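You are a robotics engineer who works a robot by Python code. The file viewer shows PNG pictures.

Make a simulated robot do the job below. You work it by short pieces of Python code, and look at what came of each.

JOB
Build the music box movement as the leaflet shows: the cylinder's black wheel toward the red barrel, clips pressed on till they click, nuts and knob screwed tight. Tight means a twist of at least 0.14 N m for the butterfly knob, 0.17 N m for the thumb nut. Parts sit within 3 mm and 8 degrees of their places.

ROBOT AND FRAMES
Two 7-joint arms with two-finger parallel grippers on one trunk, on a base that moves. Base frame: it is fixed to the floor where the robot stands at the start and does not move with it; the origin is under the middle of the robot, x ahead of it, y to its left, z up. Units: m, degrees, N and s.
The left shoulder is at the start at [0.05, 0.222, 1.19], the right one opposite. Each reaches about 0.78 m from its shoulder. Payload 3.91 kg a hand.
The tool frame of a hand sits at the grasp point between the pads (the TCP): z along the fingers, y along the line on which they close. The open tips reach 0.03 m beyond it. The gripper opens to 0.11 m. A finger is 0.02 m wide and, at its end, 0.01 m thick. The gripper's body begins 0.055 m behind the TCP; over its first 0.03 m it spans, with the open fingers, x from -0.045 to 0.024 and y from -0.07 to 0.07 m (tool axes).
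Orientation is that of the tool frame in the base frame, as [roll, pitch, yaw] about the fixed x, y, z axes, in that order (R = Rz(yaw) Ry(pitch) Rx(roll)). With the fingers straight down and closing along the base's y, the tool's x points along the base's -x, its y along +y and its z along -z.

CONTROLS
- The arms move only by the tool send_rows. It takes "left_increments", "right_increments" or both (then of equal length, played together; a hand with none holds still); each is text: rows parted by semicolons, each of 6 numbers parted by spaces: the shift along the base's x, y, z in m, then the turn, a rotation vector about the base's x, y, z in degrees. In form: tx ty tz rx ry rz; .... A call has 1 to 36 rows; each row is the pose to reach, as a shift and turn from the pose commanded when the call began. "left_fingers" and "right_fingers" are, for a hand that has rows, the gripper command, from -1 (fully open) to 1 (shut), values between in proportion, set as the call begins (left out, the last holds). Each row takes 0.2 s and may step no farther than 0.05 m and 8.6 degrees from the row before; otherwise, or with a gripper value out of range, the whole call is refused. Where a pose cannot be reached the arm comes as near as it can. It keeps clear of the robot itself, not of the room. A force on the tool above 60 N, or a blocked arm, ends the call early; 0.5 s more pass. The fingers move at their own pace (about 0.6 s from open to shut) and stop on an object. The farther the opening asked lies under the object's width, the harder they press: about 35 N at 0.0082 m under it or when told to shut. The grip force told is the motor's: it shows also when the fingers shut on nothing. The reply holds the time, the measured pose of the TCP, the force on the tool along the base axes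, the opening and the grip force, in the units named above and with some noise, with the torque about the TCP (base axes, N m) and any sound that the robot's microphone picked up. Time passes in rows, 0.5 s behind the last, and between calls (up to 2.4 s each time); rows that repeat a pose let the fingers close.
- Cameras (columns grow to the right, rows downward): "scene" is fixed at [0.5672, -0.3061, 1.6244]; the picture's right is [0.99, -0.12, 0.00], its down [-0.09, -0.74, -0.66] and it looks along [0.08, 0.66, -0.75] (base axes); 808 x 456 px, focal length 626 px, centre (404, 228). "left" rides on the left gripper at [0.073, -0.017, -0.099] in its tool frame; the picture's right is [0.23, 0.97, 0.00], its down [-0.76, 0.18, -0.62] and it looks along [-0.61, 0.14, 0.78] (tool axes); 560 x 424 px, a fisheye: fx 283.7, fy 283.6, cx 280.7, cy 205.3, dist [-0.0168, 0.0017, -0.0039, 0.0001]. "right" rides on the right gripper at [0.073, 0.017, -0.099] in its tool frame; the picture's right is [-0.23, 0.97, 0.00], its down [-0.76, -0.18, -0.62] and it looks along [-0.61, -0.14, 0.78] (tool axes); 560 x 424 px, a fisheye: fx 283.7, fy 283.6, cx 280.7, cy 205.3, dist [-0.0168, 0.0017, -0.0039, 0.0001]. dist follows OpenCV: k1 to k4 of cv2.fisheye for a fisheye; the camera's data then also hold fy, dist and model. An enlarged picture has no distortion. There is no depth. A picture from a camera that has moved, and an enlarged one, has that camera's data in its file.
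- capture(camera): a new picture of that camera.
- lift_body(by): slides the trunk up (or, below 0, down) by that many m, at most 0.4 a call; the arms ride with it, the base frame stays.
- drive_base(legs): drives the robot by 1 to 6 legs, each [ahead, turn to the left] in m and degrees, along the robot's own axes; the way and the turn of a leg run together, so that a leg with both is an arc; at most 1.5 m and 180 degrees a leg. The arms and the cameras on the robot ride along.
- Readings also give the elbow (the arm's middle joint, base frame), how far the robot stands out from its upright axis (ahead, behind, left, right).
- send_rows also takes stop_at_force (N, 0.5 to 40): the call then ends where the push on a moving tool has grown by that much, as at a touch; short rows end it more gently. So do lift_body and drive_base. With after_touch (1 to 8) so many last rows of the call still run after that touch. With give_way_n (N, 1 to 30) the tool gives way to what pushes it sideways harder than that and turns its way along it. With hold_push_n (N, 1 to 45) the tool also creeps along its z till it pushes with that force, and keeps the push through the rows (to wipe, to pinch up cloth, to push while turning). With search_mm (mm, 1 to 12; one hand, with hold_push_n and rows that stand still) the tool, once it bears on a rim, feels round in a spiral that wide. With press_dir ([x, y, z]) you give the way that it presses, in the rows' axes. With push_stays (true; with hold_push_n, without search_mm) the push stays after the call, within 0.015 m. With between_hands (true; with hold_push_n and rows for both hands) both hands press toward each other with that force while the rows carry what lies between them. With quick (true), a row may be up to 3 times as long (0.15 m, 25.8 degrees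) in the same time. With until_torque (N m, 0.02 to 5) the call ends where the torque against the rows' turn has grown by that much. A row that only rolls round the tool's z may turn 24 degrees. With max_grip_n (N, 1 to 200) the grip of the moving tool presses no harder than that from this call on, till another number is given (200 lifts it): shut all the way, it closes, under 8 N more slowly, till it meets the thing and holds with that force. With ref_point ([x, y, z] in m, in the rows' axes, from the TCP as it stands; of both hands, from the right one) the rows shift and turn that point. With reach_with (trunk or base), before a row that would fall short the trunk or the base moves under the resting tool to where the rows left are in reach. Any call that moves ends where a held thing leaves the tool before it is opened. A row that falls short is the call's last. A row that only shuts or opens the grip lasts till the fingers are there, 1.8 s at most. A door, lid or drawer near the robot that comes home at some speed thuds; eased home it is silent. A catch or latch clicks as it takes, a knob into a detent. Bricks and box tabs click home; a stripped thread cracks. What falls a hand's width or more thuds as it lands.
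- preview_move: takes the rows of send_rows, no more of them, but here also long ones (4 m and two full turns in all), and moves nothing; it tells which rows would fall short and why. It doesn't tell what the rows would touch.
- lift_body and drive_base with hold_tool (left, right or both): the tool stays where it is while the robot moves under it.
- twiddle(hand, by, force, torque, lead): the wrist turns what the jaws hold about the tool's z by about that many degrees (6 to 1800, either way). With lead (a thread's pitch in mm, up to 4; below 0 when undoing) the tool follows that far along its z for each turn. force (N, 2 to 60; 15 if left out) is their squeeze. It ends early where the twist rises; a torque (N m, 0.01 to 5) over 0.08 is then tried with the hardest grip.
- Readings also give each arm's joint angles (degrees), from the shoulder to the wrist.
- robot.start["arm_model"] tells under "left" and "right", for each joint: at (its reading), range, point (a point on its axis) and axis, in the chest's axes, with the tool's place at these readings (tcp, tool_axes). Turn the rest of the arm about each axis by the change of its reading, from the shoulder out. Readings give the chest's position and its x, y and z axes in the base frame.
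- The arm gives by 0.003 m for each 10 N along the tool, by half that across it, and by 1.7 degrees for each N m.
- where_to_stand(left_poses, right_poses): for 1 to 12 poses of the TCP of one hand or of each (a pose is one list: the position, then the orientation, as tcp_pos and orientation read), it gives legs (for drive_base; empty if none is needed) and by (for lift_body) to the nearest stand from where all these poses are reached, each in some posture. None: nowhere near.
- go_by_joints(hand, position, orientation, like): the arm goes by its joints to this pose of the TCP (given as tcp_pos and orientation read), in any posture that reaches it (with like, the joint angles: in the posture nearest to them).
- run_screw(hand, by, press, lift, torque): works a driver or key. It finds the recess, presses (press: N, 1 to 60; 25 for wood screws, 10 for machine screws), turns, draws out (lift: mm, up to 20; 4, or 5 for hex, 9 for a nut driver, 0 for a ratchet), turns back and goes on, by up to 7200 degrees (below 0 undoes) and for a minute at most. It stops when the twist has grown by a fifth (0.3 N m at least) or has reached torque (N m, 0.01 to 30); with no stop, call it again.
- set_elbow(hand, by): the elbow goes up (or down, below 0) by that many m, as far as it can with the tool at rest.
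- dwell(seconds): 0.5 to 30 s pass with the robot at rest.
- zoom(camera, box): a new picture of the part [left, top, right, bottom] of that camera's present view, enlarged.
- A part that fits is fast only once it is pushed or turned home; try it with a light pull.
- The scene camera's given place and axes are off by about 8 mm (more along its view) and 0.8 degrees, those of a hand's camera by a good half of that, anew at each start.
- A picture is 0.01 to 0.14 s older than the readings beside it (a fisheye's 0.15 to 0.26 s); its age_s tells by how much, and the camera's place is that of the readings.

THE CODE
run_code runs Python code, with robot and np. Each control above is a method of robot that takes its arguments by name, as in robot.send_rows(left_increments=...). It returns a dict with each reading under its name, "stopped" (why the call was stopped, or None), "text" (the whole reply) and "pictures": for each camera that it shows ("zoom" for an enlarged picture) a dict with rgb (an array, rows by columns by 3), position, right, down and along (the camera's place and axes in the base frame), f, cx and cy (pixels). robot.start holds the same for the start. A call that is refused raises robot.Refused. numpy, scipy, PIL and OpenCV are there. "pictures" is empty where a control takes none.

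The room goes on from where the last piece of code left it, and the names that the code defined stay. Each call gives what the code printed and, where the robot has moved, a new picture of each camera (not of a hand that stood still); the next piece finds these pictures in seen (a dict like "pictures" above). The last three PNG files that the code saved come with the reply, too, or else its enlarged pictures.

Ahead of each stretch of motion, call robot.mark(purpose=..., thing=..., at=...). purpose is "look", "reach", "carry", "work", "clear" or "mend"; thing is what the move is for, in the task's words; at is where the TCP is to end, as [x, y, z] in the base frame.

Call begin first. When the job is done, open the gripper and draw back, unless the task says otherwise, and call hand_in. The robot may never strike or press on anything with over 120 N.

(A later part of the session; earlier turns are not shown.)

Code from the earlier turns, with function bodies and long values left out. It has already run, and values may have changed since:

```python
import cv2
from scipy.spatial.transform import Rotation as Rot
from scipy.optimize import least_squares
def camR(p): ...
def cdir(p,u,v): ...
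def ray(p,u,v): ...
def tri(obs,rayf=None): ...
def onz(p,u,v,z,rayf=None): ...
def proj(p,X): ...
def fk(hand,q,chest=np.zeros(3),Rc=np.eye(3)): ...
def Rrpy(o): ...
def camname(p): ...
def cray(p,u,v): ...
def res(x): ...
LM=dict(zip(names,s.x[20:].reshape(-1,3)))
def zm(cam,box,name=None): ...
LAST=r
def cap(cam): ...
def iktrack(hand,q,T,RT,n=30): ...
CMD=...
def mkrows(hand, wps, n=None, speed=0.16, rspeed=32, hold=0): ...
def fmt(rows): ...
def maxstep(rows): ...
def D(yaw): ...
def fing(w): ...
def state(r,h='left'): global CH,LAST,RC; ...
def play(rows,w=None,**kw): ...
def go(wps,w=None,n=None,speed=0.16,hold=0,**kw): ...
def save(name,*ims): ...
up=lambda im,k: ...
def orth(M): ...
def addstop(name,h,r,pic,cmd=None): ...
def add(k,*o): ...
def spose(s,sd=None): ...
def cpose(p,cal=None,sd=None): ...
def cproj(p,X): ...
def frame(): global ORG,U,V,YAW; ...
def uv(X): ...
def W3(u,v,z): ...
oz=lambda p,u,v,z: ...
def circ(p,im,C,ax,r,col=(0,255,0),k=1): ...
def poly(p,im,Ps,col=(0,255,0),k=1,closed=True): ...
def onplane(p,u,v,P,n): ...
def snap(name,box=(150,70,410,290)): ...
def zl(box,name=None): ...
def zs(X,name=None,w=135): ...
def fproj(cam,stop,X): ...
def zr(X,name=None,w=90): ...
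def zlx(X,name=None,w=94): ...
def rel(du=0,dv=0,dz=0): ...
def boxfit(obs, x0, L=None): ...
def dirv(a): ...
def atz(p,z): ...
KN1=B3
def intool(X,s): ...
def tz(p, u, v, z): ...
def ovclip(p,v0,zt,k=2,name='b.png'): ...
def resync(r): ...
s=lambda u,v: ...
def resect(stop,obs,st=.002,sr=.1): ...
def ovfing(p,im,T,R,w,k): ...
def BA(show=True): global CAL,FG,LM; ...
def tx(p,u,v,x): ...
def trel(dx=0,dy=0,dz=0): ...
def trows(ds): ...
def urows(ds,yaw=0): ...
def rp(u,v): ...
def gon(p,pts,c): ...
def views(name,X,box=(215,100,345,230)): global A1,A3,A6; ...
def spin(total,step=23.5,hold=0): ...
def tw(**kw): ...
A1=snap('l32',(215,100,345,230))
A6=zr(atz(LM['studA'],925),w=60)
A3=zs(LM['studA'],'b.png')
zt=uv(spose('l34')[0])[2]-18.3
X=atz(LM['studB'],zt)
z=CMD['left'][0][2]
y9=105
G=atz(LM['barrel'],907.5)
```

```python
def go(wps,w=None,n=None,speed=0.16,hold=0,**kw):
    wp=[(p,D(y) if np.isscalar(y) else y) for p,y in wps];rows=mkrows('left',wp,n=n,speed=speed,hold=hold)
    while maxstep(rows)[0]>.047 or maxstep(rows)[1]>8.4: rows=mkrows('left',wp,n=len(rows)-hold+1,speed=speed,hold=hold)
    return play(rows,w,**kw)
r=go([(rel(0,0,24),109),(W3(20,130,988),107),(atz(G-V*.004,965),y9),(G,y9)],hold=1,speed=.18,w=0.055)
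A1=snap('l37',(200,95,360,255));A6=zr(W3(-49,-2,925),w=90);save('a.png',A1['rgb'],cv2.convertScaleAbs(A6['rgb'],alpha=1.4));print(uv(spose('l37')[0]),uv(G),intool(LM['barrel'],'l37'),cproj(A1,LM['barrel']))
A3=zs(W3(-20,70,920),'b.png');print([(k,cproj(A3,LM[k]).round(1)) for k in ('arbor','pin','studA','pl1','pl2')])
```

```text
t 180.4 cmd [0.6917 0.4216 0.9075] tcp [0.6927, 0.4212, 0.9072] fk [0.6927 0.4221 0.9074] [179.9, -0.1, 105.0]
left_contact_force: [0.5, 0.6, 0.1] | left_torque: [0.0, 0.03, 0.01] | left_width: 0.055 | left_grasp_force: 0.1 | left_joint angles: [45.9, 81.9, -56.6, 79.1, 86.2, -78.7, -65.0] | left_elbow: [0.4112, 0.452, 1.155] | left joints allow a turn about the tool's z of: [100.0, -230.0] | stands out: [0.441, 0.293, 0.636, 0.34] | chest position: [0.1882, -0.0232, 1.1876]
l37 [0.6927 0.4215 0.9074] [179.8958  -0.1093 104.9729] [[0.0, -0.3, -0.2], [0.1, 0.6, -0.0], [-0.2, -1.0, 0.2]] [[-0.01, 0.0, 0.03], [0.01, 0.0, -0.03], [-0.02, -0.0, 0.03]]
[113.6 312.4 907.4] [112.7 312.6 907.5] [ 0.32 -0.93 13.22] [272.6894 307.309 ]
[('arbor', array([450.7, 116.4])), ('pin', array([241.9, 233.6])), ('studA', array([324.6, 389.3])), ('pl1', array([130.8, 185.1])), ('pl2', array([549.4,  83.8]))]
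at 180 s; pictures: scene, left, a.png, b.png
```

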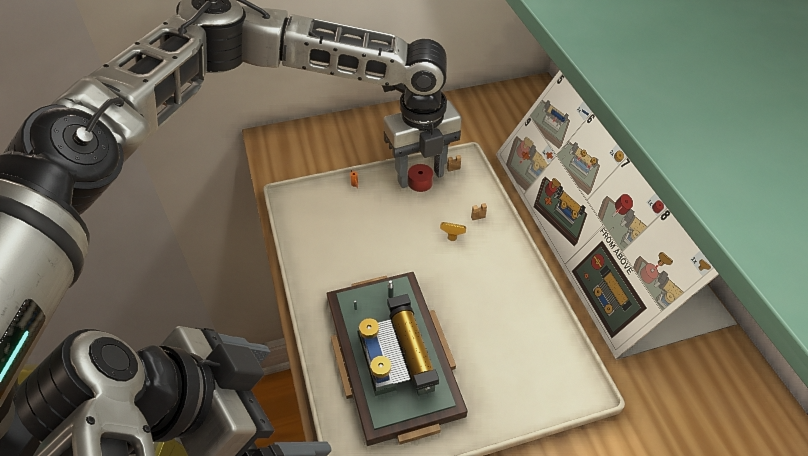

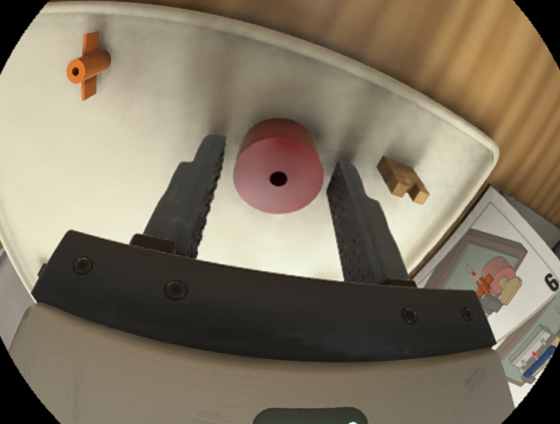

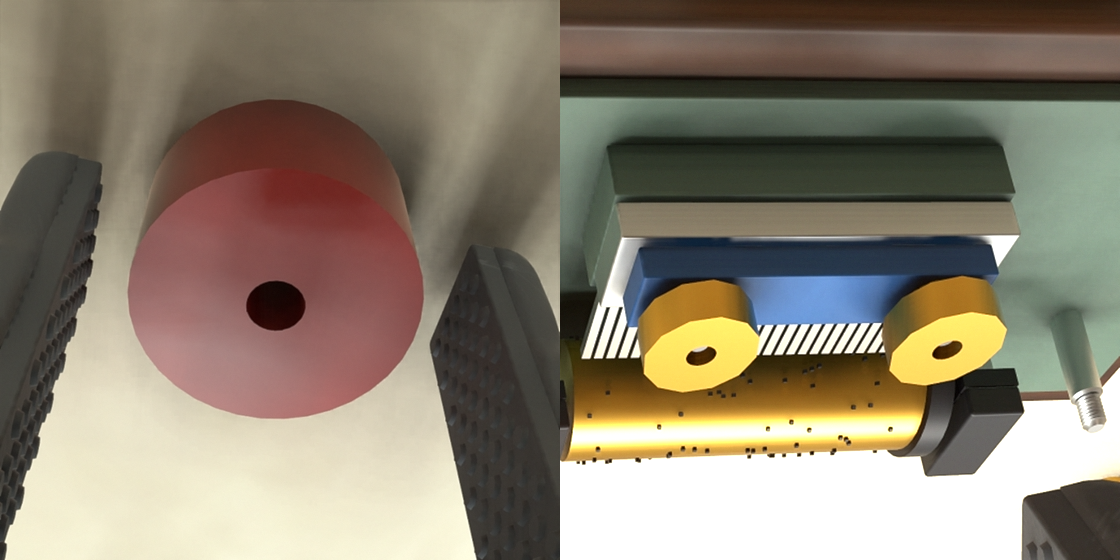

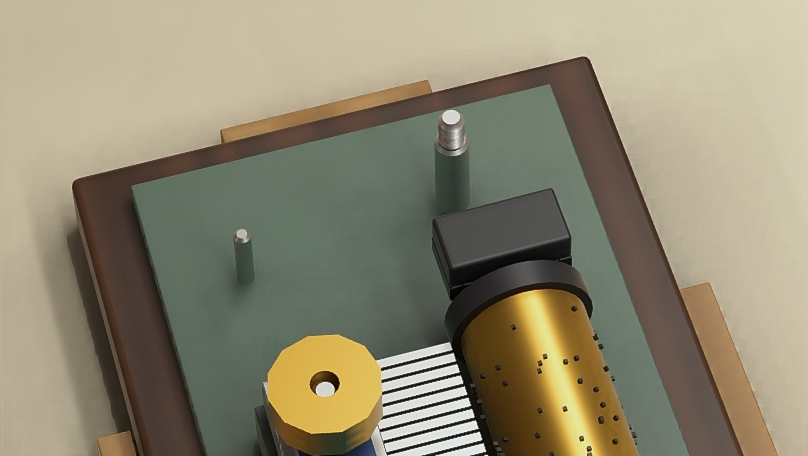

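```python
r=play(np.zeros((1,6)),w=0)
FAN2=snap('l38',(42,20,136,114));save('d.png',FAN2['rgb'])
Gc=atz(LM['arbor']-dirv(y9)*.0007,967.5)
robot.mark(purpose='carry',thing='red barrel',at=atz(Gc,930).tolist())
r=go([(trel(-3,0,45),y9),(W3(50,195,980),y9),(atz(Gc,979),y9),(Gc,y9)],hold=2,speed=.18)
views('l39',LM['arbor'],(200,95,360,255));B1=zlx(LM['pin']);B2=zlx(LM['pl2']);save('c.png',B1['rgb'],B2['rgb'],FAN2['rgb'])
zt=uv(spose('l39')[0])[2]-13.2;X=atz(LM['arbor'],zt)
print(cproj(A1,X),cproj(A3,X),cproj(A6,X),cproj(B1,LM['pin']),cproj(B2,LM['pl2']),cproj(FAN2,LM['fan']))
```

```text
t 181.4 cmd [0.6917 0.4216 0.9075] tcp [0.6927, 0.4211, 0.9072] fk [0.6929 0.4212 0.907 ] [179.9, -0.1, 105.0]
left_contact_force: [0.5, -0.2, 0.3] | left_mean force: [0.02, 0.02, -0.12] | left_torque: [0.01, -0.04, -0.01] | left_width: 0.0409 | left_grasp_force: 35.3 | left_joint angles: [45.9, 81.8, -56.6, 79.1, 86.2, -78.7, -65.0] | left_elbow: [0.4112, 0.452, 1.155] | left joints allow a turn about the tool's z of: [100.0, -230.0] | stands out: [0.441, 0.293, 0.636, 0.34] | chest position: [0.1881, -0.0232, 1.1876]
l38 [0.6928 0.421  0.9072] [179.9174  -0.08   104.9387] [[-0.1, 0.1, 0.0], [0.1, 0.2, -0.2], [-0.2, -0.6, 0.4]] [[0.02, -0.01, 0.06], [-0.02, 0.0, -0.07], [0.02, 0.0, 0.08]]
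t 184.1 cmd [0.6153 0.1844 0.9675] tcp [0.6156, 0.1833, 0.9664] fk [0.6145 0.1835 0.9651] [180.0, -0.1, 105.0]
left_contact_force: [-0.6, 0.1, -1.1] | left_mean force: [0.43, 0.0, -1.79] | left_torque: [0.01, -0.04, 0.01] | left_width: 0.0409 | left_grasp_force: 35.2 | left_joint angles: [54.9, 70.7, -56.3, 120.4, 80.6, -95.7, -14.9] | left_elbow: [0.4582, 0.4212, 1.1308] | left joints allow a turn about the tool's z of: [150.0, -190.0] | stands out: [0.424, 0.293, 0.567, 0.34] | chest position: [0.1873, -0.0233, 1.1866]
l39 [0.615  0.1834 0.9657] [-179.9882   -0.0637  104.9733] [[0.6, -0.1, 0.7], [-0.5, 0.1, -0.5], [0.3, -0.2, 0.4]] [[0.04, -0.0, 0.03], [-0.01, 0.02, -0.0], [-0.01, -0.03, -0.02]]
tcp [ -2.5  90.5 965.7] target in tool [ 1.54  0.64 39.02]
[285.507  302.4421] [402.044  157.9287] [268.2554 394.7528] [311.4678 309.2339] [254.2873 308.3909] [298.1172 346.1295]
at 184 s; pictures: scene, left, b.png, a.png, c.png
```

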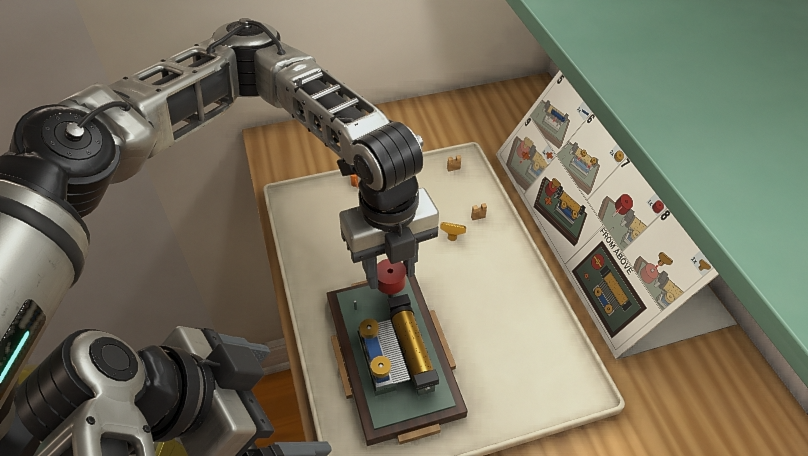

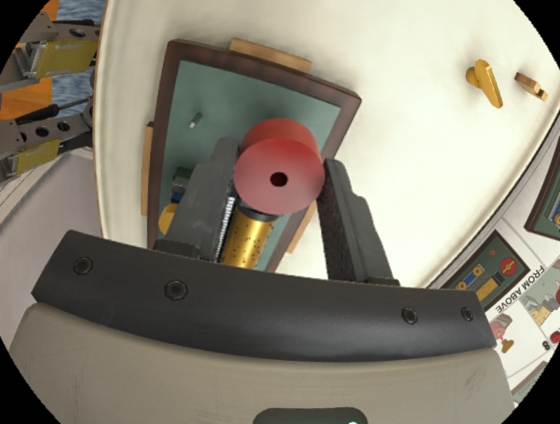

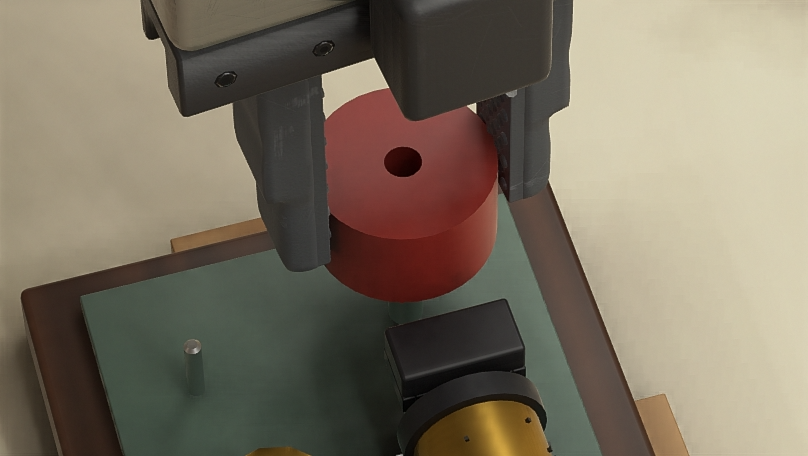

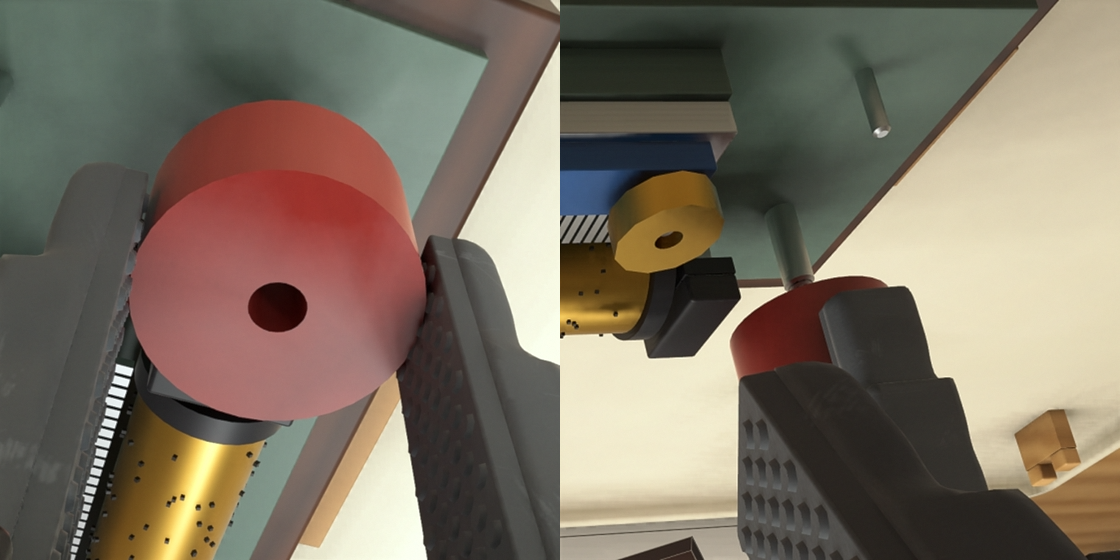

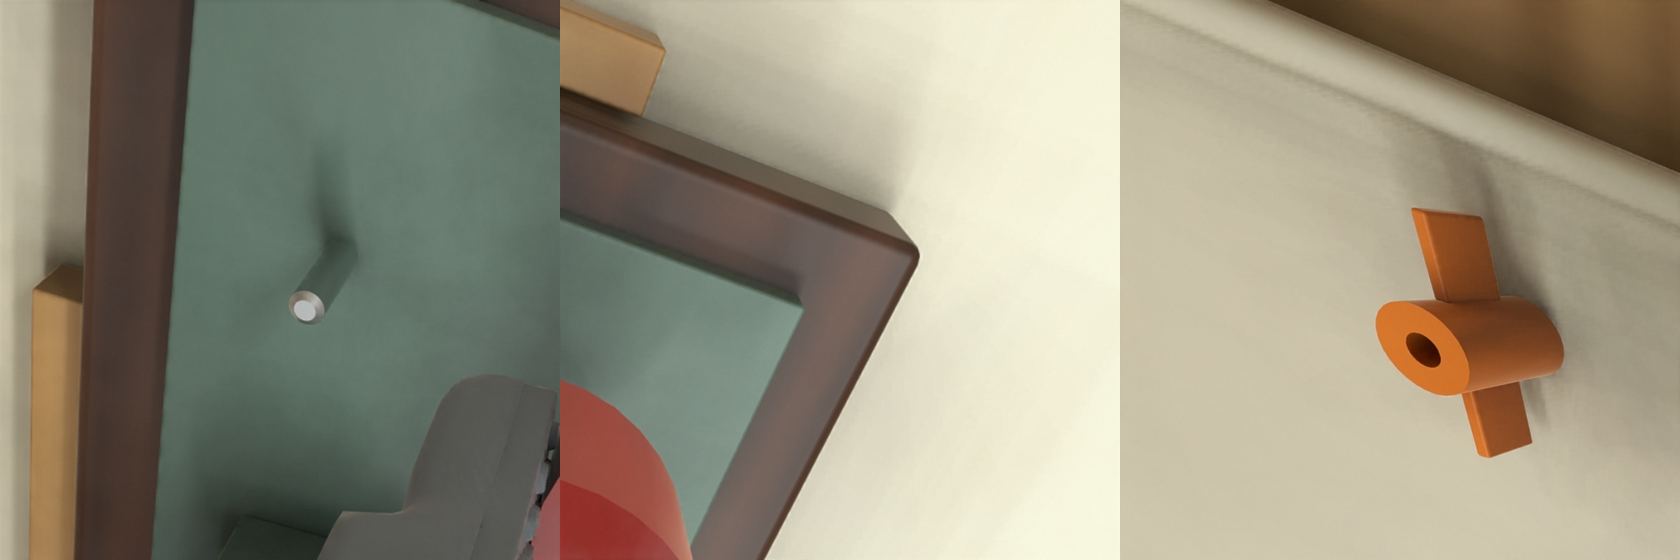

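```python
resect('l39',[(B1,304.5,310,'pin'),(B2,243.5,309,'pl2')],st=.001,sr=.05)
E,e=tri([(A1,277.7,307.5),(A3,403,162)],cray);d=uv(LM['arbor'])-uv(E);print(uv(E),e,intool(E,'l39'),d)
assert np.abs(d[:2]).max()<2
r=play(urows([(d[0],d[1],-z) for z in (0.3,1.5,4,7,10,13,17,22,27,32,35,37,37)]),stop_at_force=5)
views('l40',LM['arbor'],(200,95,360,255));B1=zlx(LM['pin']);B2=zlx(LM['pl2']);save('c.png',B1['rgb'],B2['rgb'])
zt=uv(spose('l40')[0])[2]-13.2;X=atz(LM['arbor'],zt)
print(cproj(A1,X),cproj(A3,X),cproj(A6,X),cproj(B1,LM['pin']),cproj(B2,LM['pl2']))
```

```text
resect [ 0.8  0.8  0.8  0.1 -0.1 -0.1] res [-0.2 -0.2  0.3  0.2] tcp [ -1.6  91.2 966.5]
[ -1.9  91.1 952.4] [np.float64(0.21), np.float64(0.21)] [-0.07 -0.3  14.11] [ -0.1   1.  -25.7]
t 186.9 cmd [0.6151 0.1853 0.9305] tcp [0.6163, 0.1846, 0.9301] fk [0.6149 0.1849 0.9303] [179.9, -0.1, 105.0]
left_contact_force: [0.0, -0.3, 1.0] | left_torque: [-0.02, 0.02, 0.0] | left_width: 0.0409 | left_grasp_force: 34.7 | left_joint angles: [50.7, 70.5, -58.5, 119.2, 76.2, -90.6, -15.8] | left_elbow: [0.4505, 0.4216, 1.1227] | left joints allow a turn about the tool's z of: [150.0, -190.0] | stands out: [0.424, 0.293, 0.566, 0.341] | chest position: [0.1871, -0.0234, 1.1866]
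l40 [0.6151 0.1849 0.9303] [179.8707  -0.0319 104.9165] [[1.2, -0.3, -0.2], [-0.1, -0.0, 0.0], [-1.0, 0.4, 0.1]] [[0.06, 0.05, 0.08], [-0.04, -0.07, -0.04], [0.01, 0.09, -0.01]]
tcp [ -2.1  92.  930.3] target in tool [0.07 0.1  3.65]
[279.1594 310.2394] [403.8361 250.3212] [237.0569 283.2685] [310.2383 304.0917] [254.849  304.8055]
at 187 s; pictures: scene, left, b.png, a.png, c.png
```

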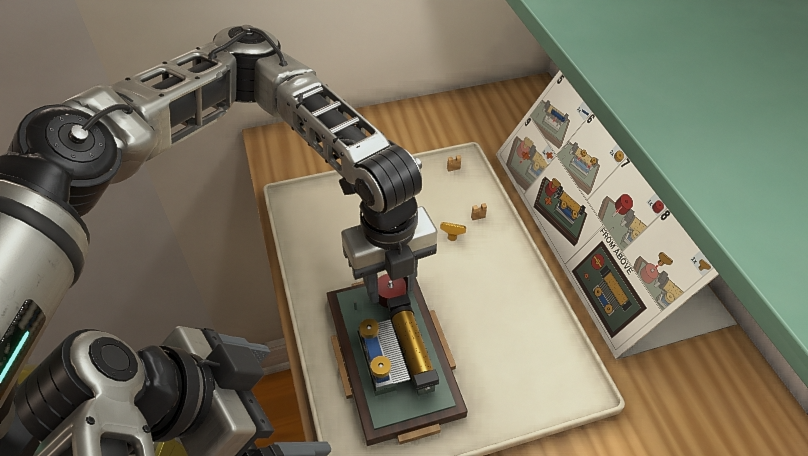

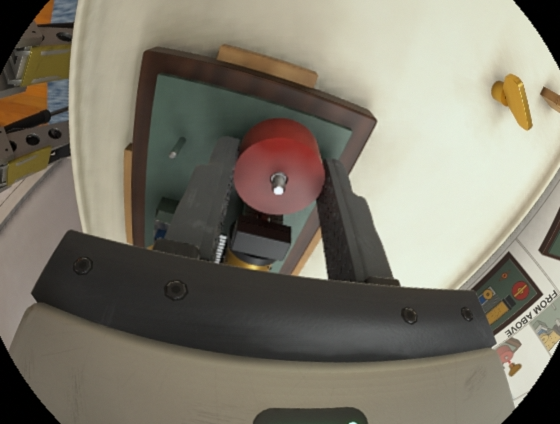

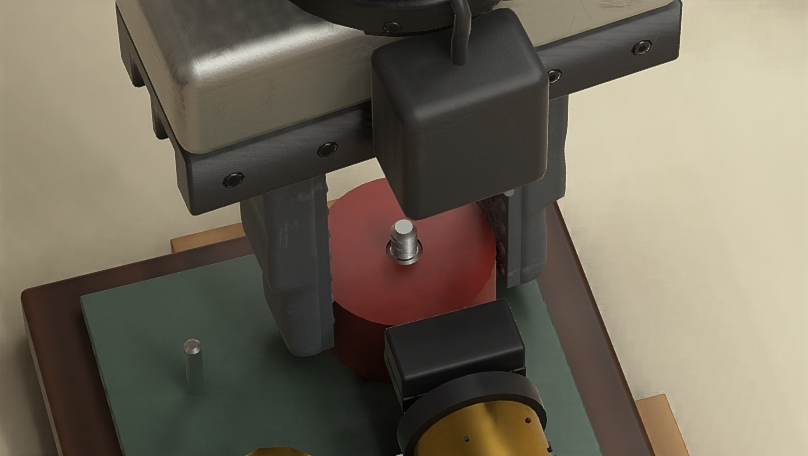

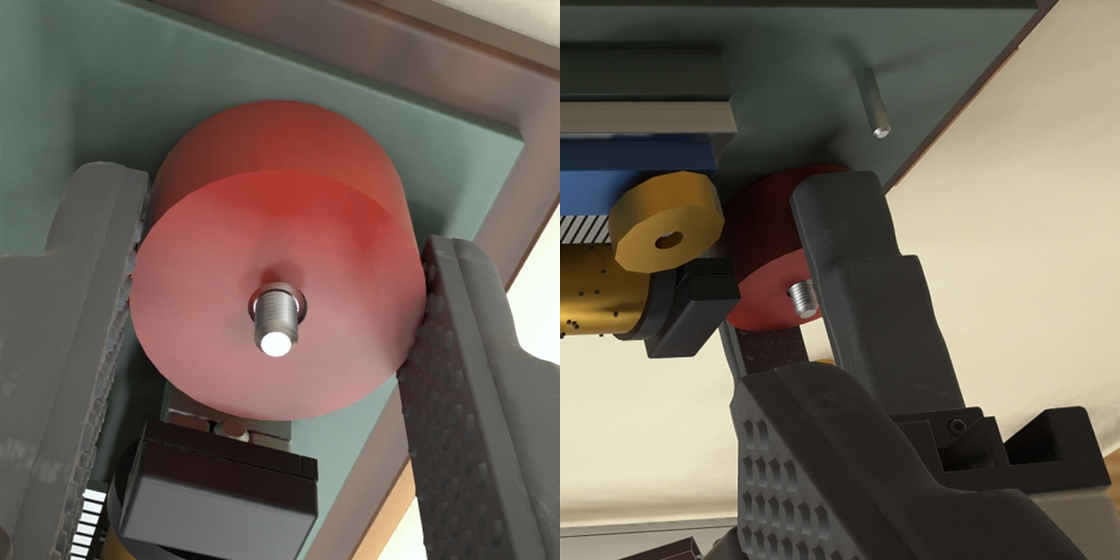

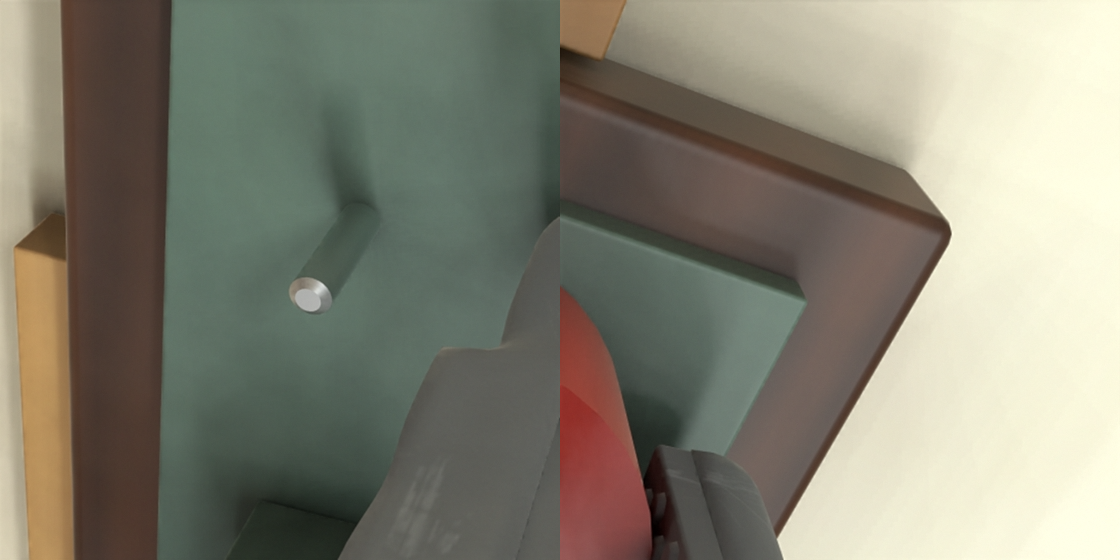

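```python
KN2=zl([475,60,550,140]);KS=zs(np.array([.724,.297,.885]),w=135)
def knobmask(p,x,k=2):
    cx,cy,yaw,z0,hh,hr,zt,hw,zs_,th=x;a=dirv(yaw);b=dirv(yaw+90);C=np.array([cx,cy,0])/1000
    t=np.linspace(0,2*np.pi,40)[:,None];ring=(np.cos(t)*a+np.sin(t)*b)*hr/1000
    hub=np.vstack([C+ring+[0,0,z/1000] for z in (z0,z0+hh)])
    prof=[(6,z0+hh),(hw-1.5,zs_),(hw,zs_+2),(hw,zt-3.5),(hw-1,zt-1),(hw-3.5,zt)]
    wing=np.array([C+a*s*r/1000+b*q*th/2000+[0,0,z/1000] for r,z in prof for s in (1,-1) for q in (1,-1)])
    return [cv2.convexHull(cproj(p,P).astype(np.float32))[:,0] for P in (hub,wing)]
def goldcont(p,c):
    hsv=cv2.cvtColor(p['rgb'],cv2.COLOR_RGB2HSV);m=(hsv[...,1]>115).astype(np.uint8);m=cv2.morphologyEx(m,cv2.MORPH_CLOSE,np.ones((7,7)))
    cs=[q[:,0] for q in cv2.findContours(m,cv2.RETR_EXTERNAL,cv2.CHAIN_APPROX_NONE)[0] if len(q)>150]
    return min(cs,key=lambda q:np.linalg.norm(q.mean(0)-c))[::4]+.5
KP=[KS,KN1,KN2];KC=[goldcont(p,cproj(p,[.724,.297,.887])) for p in KP]
def f(x):
    r=[]
    for p,cn in zip(KP,KC):
        H=knobmask(p,x);r+=[max(cv2.pointPolygonTest(h,(float(u),float(v)),True) for h in H)-.5 for u,v in cn]
    return np.array(r)
s=least_squares(f,[724,297,-22,870.3,11,7.5,899,20.5,886,4.5],diff_step=None,jac=lambda x:np.array([(f(x+e*.02)-f(x-e*.02))/.04 for e in np.eye(10)]).T,loss='soft_l1');KX=s.x;print(KX,np.abs(s.fun).mean())
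ims=[]
for p in KP:
    im=p['rgb'].copy();cv2.polylines(im,[np.round(h-.5).astype(np.int32) for h in knobmask(p,KX)],True,(0,0,255),1);ims.append(im)
save('a.png',ims[0][:,250:550],ims[1],ims[2])
```

```text
[724.6178 297.485  -20.2783 869.0522  10.8123   7.4026 899.5046  19.6369 886.7837   5.0343] 1.695936740891998
at 187 s; pictures: a.png
```

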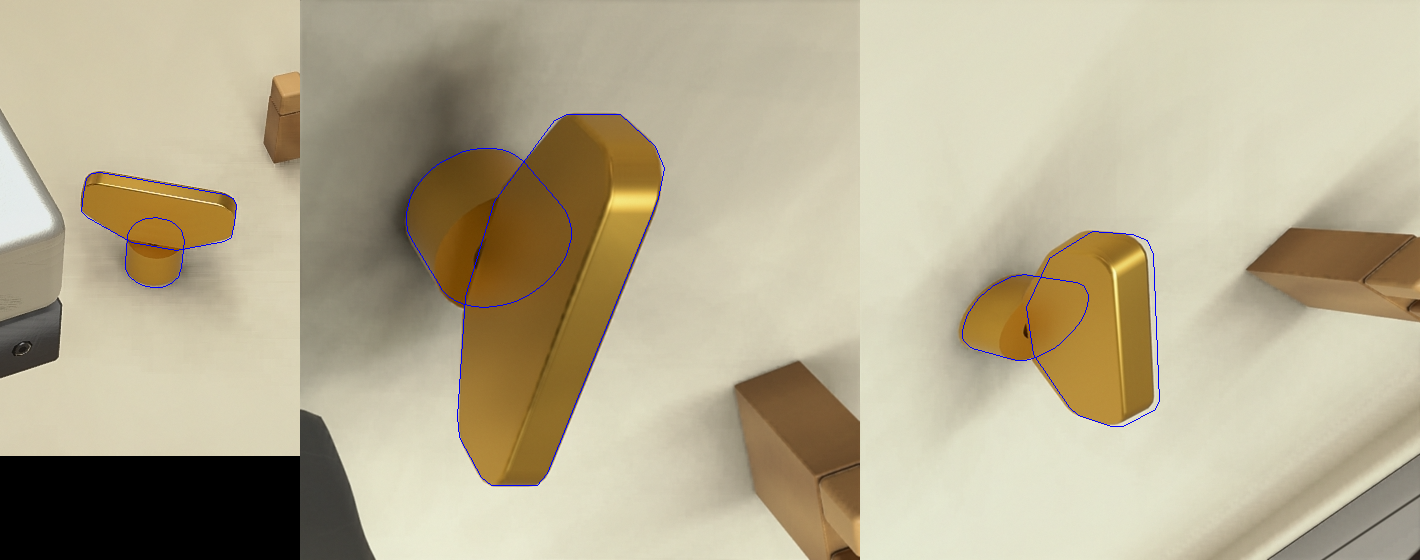

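```python
robot.mark(purpose='clear',thing='red barrel',at=rel(0,0,34).tolist())
r=play(trows([(0,0,0),(0,0,0),(0,0,12),(0,0,34)]),w=0.052)
y10=KX[2]+180;G=np.array([KX[0],KX[1],914.5])/1000
robot.mark(purpose='reach',thing='butterfly knob',at=G.tolist())
r=go([(W3(60,138,968),(y9+y10)/2),(atz(G,948),y10),(G,y10)],hold=2,w=0.02)
A1=snap('l41',(215,105,345,235));A6=zr(atz(G,890),w=70);save('a.png',A1['rgb'],A6['rgb']);A3=zs(atz(G,890),'b.png');print(spose('l41')[0],G)
im=A1['rgb'].copy();cv2.polylines(im,[np.round(h-.5).astype(np.int32) for h in knobmask(A1,KX)],True,(0,0,255),1);save('c.png',im)
```

```text
t 188.4 cmd [0.6151 0.1853 0.9645] tcp [0.6162, 0.1854, 0.9654] fk [0.6151 0.1857 0.9643] [179.9, 0.0, 105.0]
left_contact_force: [0.4, -0.3, -0.3] | left_torque: [-0.02, 0.02, -0.01] | left_width: 0.0521 | left_grasp_force: 0.1 | left_joint angles: [54.2, 71.0, -55.7, 120.3, 80.4, -95.5, -15.5] | left_elbow: [0.4525, 0.4226, 1.1319] | left joints allow a turn about the tool's z of: [150.0, -190.0] | stands out: [0.424, 0.293, 0.567, 0.341] | chest position: [0.1872, -0.0234, 1.1865]
t 191.2 cmd [0.7246 0.2975 0.9145] tcp [0.7249, 0.2975, 0.9165] fk [0.7238 0.2973 0.9146] [180.0, 0.1, 159.9]
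left_contact_force: [-0.5, 0.0, -0.1] | left_mean force: [0.08, -0.23, -0.06] | left_torque: [0.01, -0.02, -0.01] | left_width: 0.0203 | left_grasp_force: 0.0 | left_joint angles: [51.1, 67.7, -53.5, 85.7, 76.3, -88.7, 7.6] | left_elbow: [0.4609, 0.4144, 1.1168] | left joints allow a turn about the tool's z of: [180.0, -160.0] | stands out: [0.488, 0.293, 0.554, 0.341] | chest position: [0.1872, -0.0234, 1.1866]
l41 [0.7241 0.2974 0.9155] [-179.9948    0.0541  159.8521] [[0.8, 0.1, 1.0], [-0.3, -0.1, -0.9], [-0.3, 0.1, 0.7]] [[-0.01, -0.04, 0.05], [-0.02, 0.02, -0.05], [0.05, 0.0, 0.06]]
[0.7241 0.2974 0.9155] [0.7246 0.2975 0.9145]
at 191 s; pictures: scene, left, a.png, b.png, c.png
```

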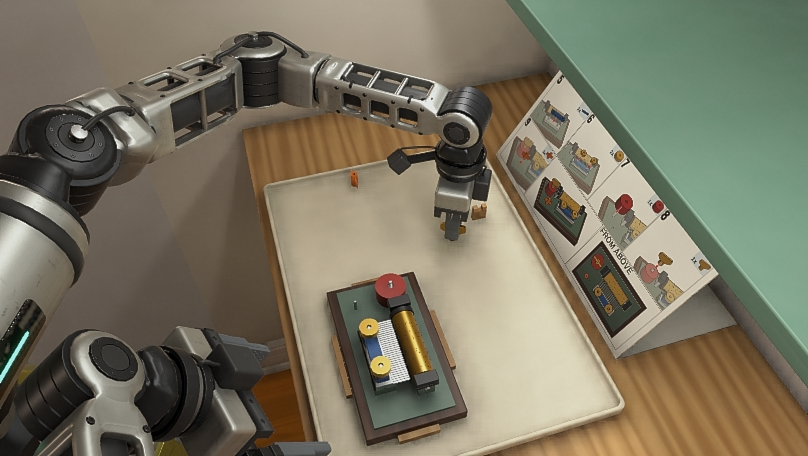

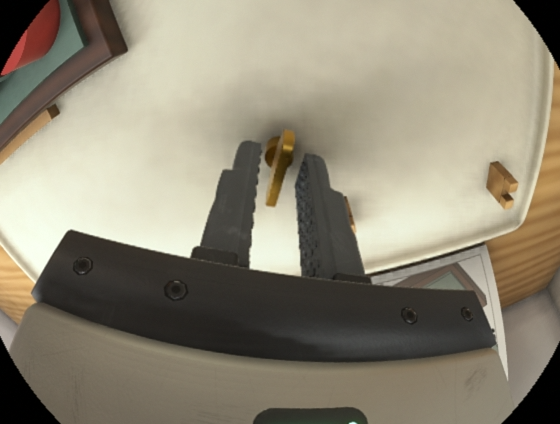

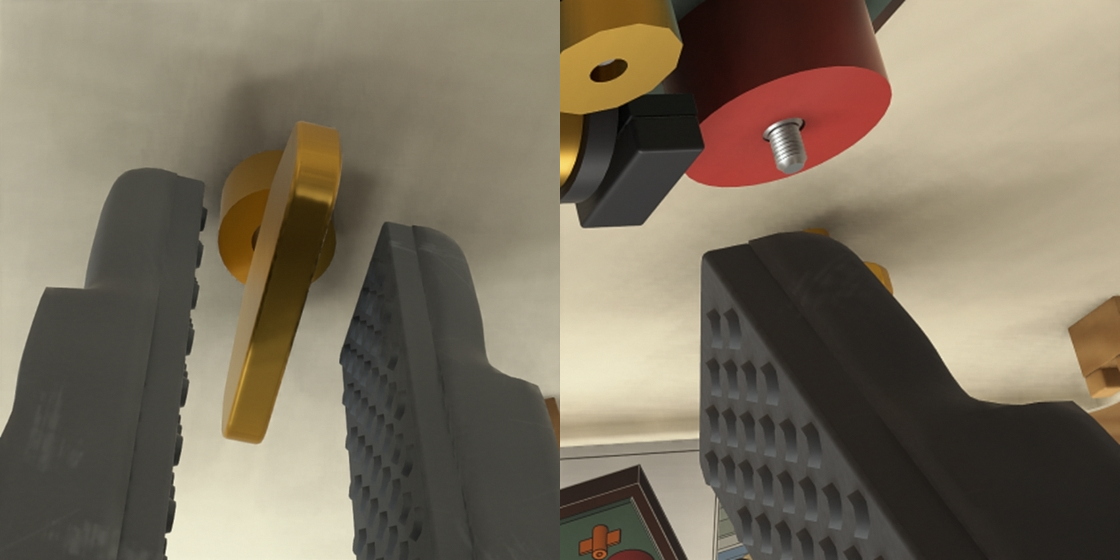

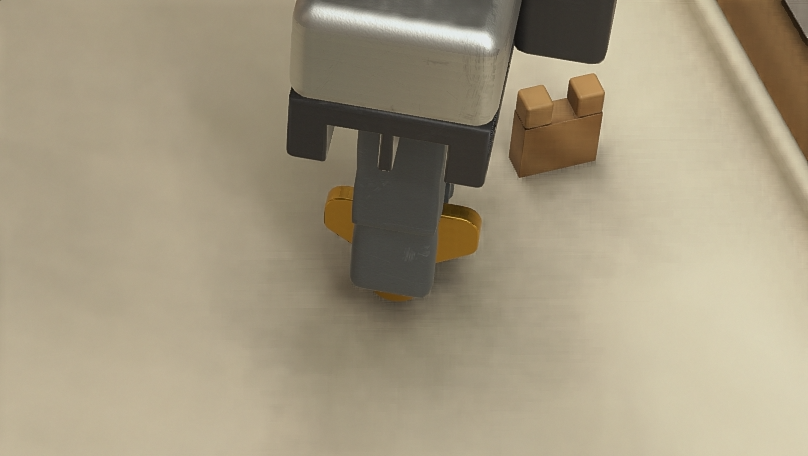

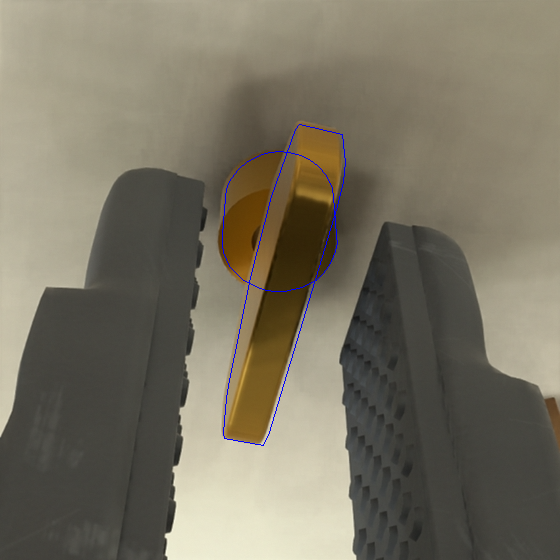

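```python
KT=intool(np.array([KX[0],KX[1],870.3])/1000,'l41');print(KT);KA=A1
r=play(np.zeros((2,6)),w=0)
Gc=atz(LM['arbor']+dirv(y10)*.0002,975)
robot.mark(purpose='carry',thing='butterfly knob',at=atz(Gc,966).tolist())
r=go([(trel(0,0,50),y10),(W3(55,133,986),y10),(atz(Gc,985),y10),(Gc,y10)],hold=2)
views('l42',LM['arbor'],(215,105,345,235));B1=zlx(LM['pin']);B2=zlx(LM['studA']);save('c.png',B1['rgb'],B2['rgb'])
print(cproj(B1,LM['pin']),cproj(B2,LM['studA']))
def ovknob(stop):
    dz=uv(spose(stop)[0])[2]-915.5;x=KX.copy();x[:2]=LM['arbor'][:2]*1000;x[2]=Rot.from_matrix(spose(stop)[1]).as_euler('xyz',degrees=True)[2];x[[3,6,8]]+=dz;ims=[]
    for p in (A1,A6,A3):
        im=up(p['rgb'],2);cv2.polylines(im,[np.round(2*h-.5).astype(np.int32) for h in knobmask(p,x)],True,(0,255,255),1);c=(2*knobmask(p,x)[0].mean(0)).astype(int)
        ims.append(im[max(0,c[1]-260):c[1]+420,max(0,c[0]-250):c[0]+250])
    save('b.png',*ims)
ovknob('l42')
```

```text
[-0.45  0.3  45.17]
t 192.0 cmd [0.7246 0.2975 0.9145] tcp [0.725, 0.2973, 0.9161] fk [0.7239 0.2976 0.9144] [180.0, 0.1, 159.9]
left_contact_force: [-0.3, 0.9, -1.2] | left_mean force: [-0.24, 0.12, 0.08] | left_torque: [-0.01, -0.01, 0.01] | left_width: 0.0037 | left_grasp_force: 35.4 | left_joint angles: [51.1, 67.7, -53.5, 85.7, 76.2, -88.7, 7.7] | left_elbow: [0.4615, 0.4157, 1.1175] | left joints allow a turn about the tool's z of: [180.0, -160.0] | stands out: [0.488, 0.293, 0.554, 0.34] | chest position: [0.1872, -0.0233, 1.1865]
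t 194.3 cmd [0.615  0.1851 0.975 ] tcp [0.6164, 0.184, 0.9746] fk [0.6168 0.1846 0.9751] [180.0, 0.1, 159.9]
left_contact_force: [-0.4, 0.1, -0.3] | left_mean force: [-0.33, 0.31, -0.64] | left_torque: [-0.02, 0.02, 0.0] | left_width: 0.0037 | left_grasp_force: 35.3 | left_joint angles: [53.1, 70.3, -52.5, 120.4, 80.9, -97.8, 39.6] | left_elbow: [0.4529, 0.4203, 1.1266] | left joints allow a turn about the tool's z of: [210.0, -130.0] | stands out: [0.412, 0.293, 0.567, 0.34] | chest position: [0.1886, -0.0238, 1.1886]
l42 [0.6166 0.1846 0.9749] [179.9539   0.0296 159.8826] [[-0.2, -0.6, -0.3], [0.3, 0.0, 0.1], [-0.4, 0.5, 0.1]] [[-0.07, -0.05, 0.02], [0.02, -0.03, -0.02], [0.03, 0.1, 0.03]]
tcp [ -0.7  91.4 974.9] target in tool [ 1.5  -0.07 48.29]
[306.1292 322.8118] [332.3064 322.0232]
at 194 s; pictures: scene, left, a.png, c.png, b.png
```

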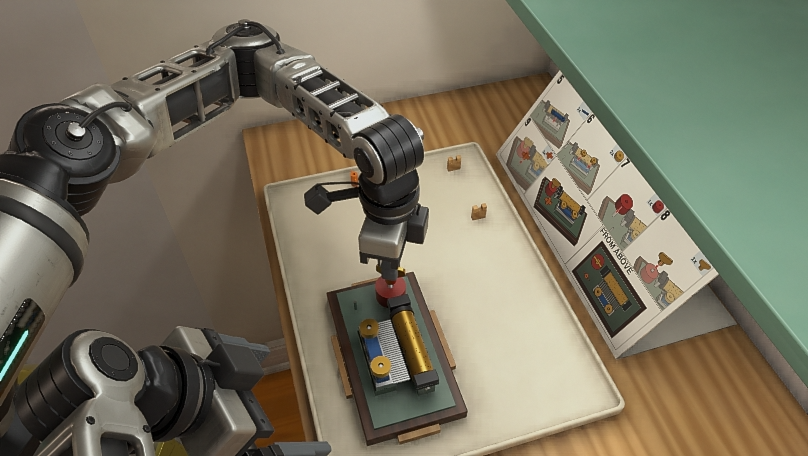

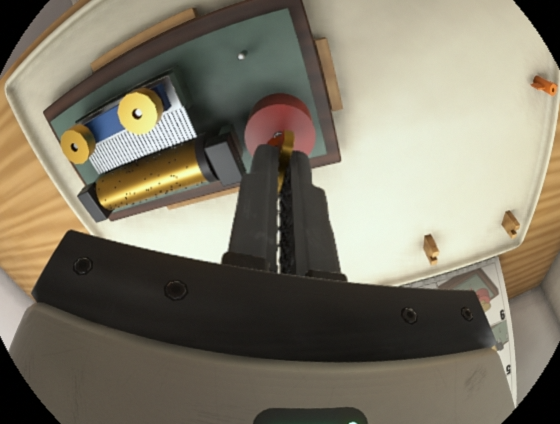

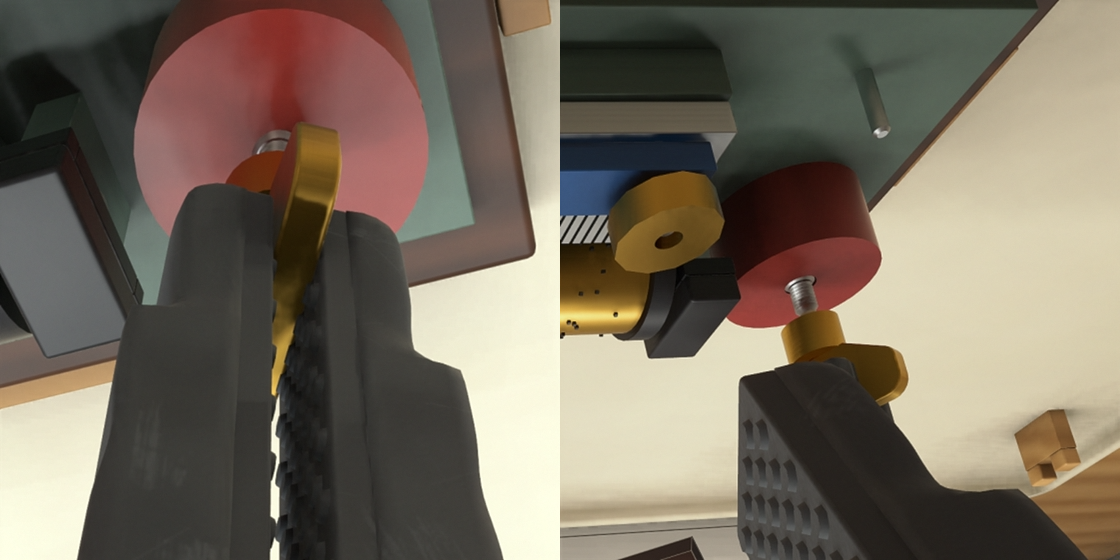

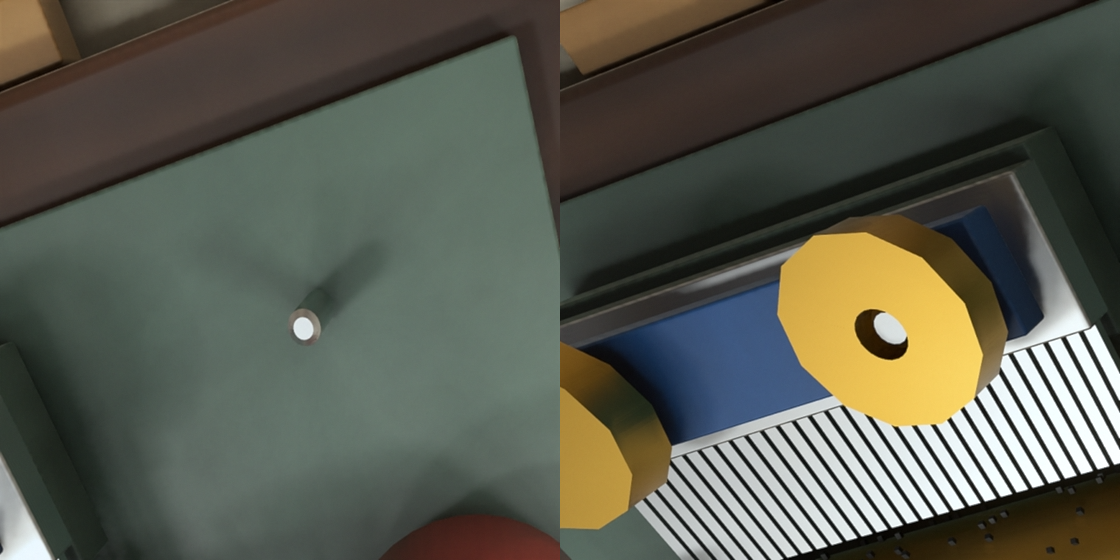

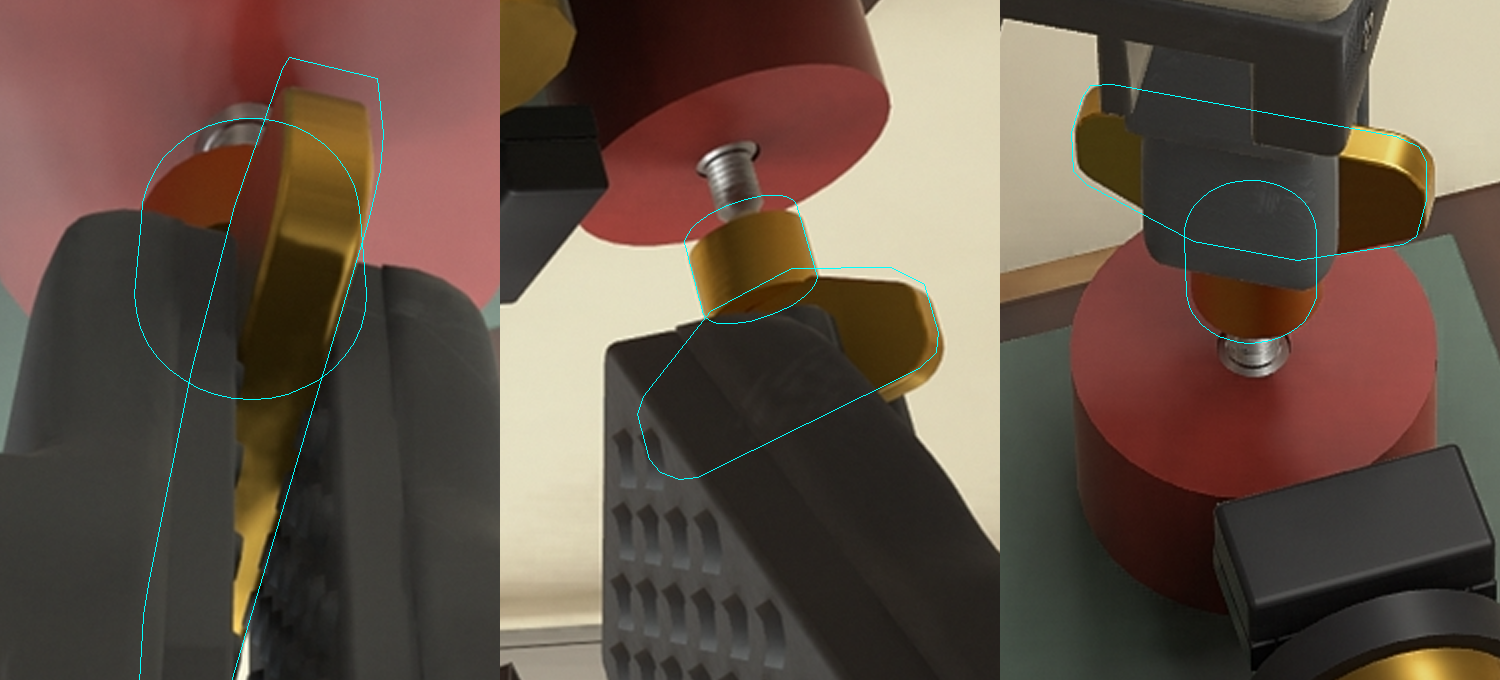

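```python
resect('l42',[(B1,303.5,328,'pin'),(B2,329.5,327.5,'studA')],st=.001,sr=.05);print(intool(LM['arbor'],'l42'))
r=play(trows([(.8,-.15,-z) for z in (0.5,1.5,3,4.5,6,7.5,9,10.5,12,13)]),stop_at_force=4)
views('l43',LM['arbor'],(215,105,345,235));ovknob('l43')
```

```text
resect [-0.5  0.4 -0.5  0.  -0.  -0.1] res [ 0.   0.1  0.  -0.2] tcp [ -1.1  91.8 974.4]
[ 0.94 -0.25 47.77]
STOPPED stopped in row 6 (left hand): the force on the tool changed by as much as was asked; the commanded pose now lies on the row's line, as far along as the tool got
t 196.1 cmd [0.6138 0.1845 0.9711] tcp [0.6136, 0.184, 0.9712] fk [0.6141 0.1851 0.971 ] [180.0, 0.1, 159.9]
left_contact_force: [-0.2, 0.2, 0.3] | left_torque: [-0.01, 0.0, 0.03] | left_width: 0.0037 | left_grasp_force: 34.5 | left_joint angles: [52.4, 70.7, -52.7, 120.9, 80.6, -97.1, 39.8] | left_elbow: [0.4532, 0.4204, 1.1287] | left joints allow a turn about the tool's z of: [210.0, -130.0] | stands out: [0.409, 0.293, 0.567, 0.34] | chest position: [0.1886, -0.0238, 1.1885] | stopped in row 6 (left hand): the force on the tool changed by as much as was asked; the commanded pose now lies on the row's line, as far along as the tool got
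l43 [0.6139 0.1847 0.9713] [179.9876   0.0096 159.884 ] [[-0.3, -0.7, -0.1], [0.2, 0.4, -0.3], [-0.0, -0.0, 0.7]] [[-0.04, -0.08, 0.02], [0.06, 0.03, 0.0], [-0.07, 0.02, -0.02]]
tcp [ -3.3  92.  971.3] target in tool [-1.06  0.73 44.64]
at 196 s; pictures: scene, left, a.png, b.png
```

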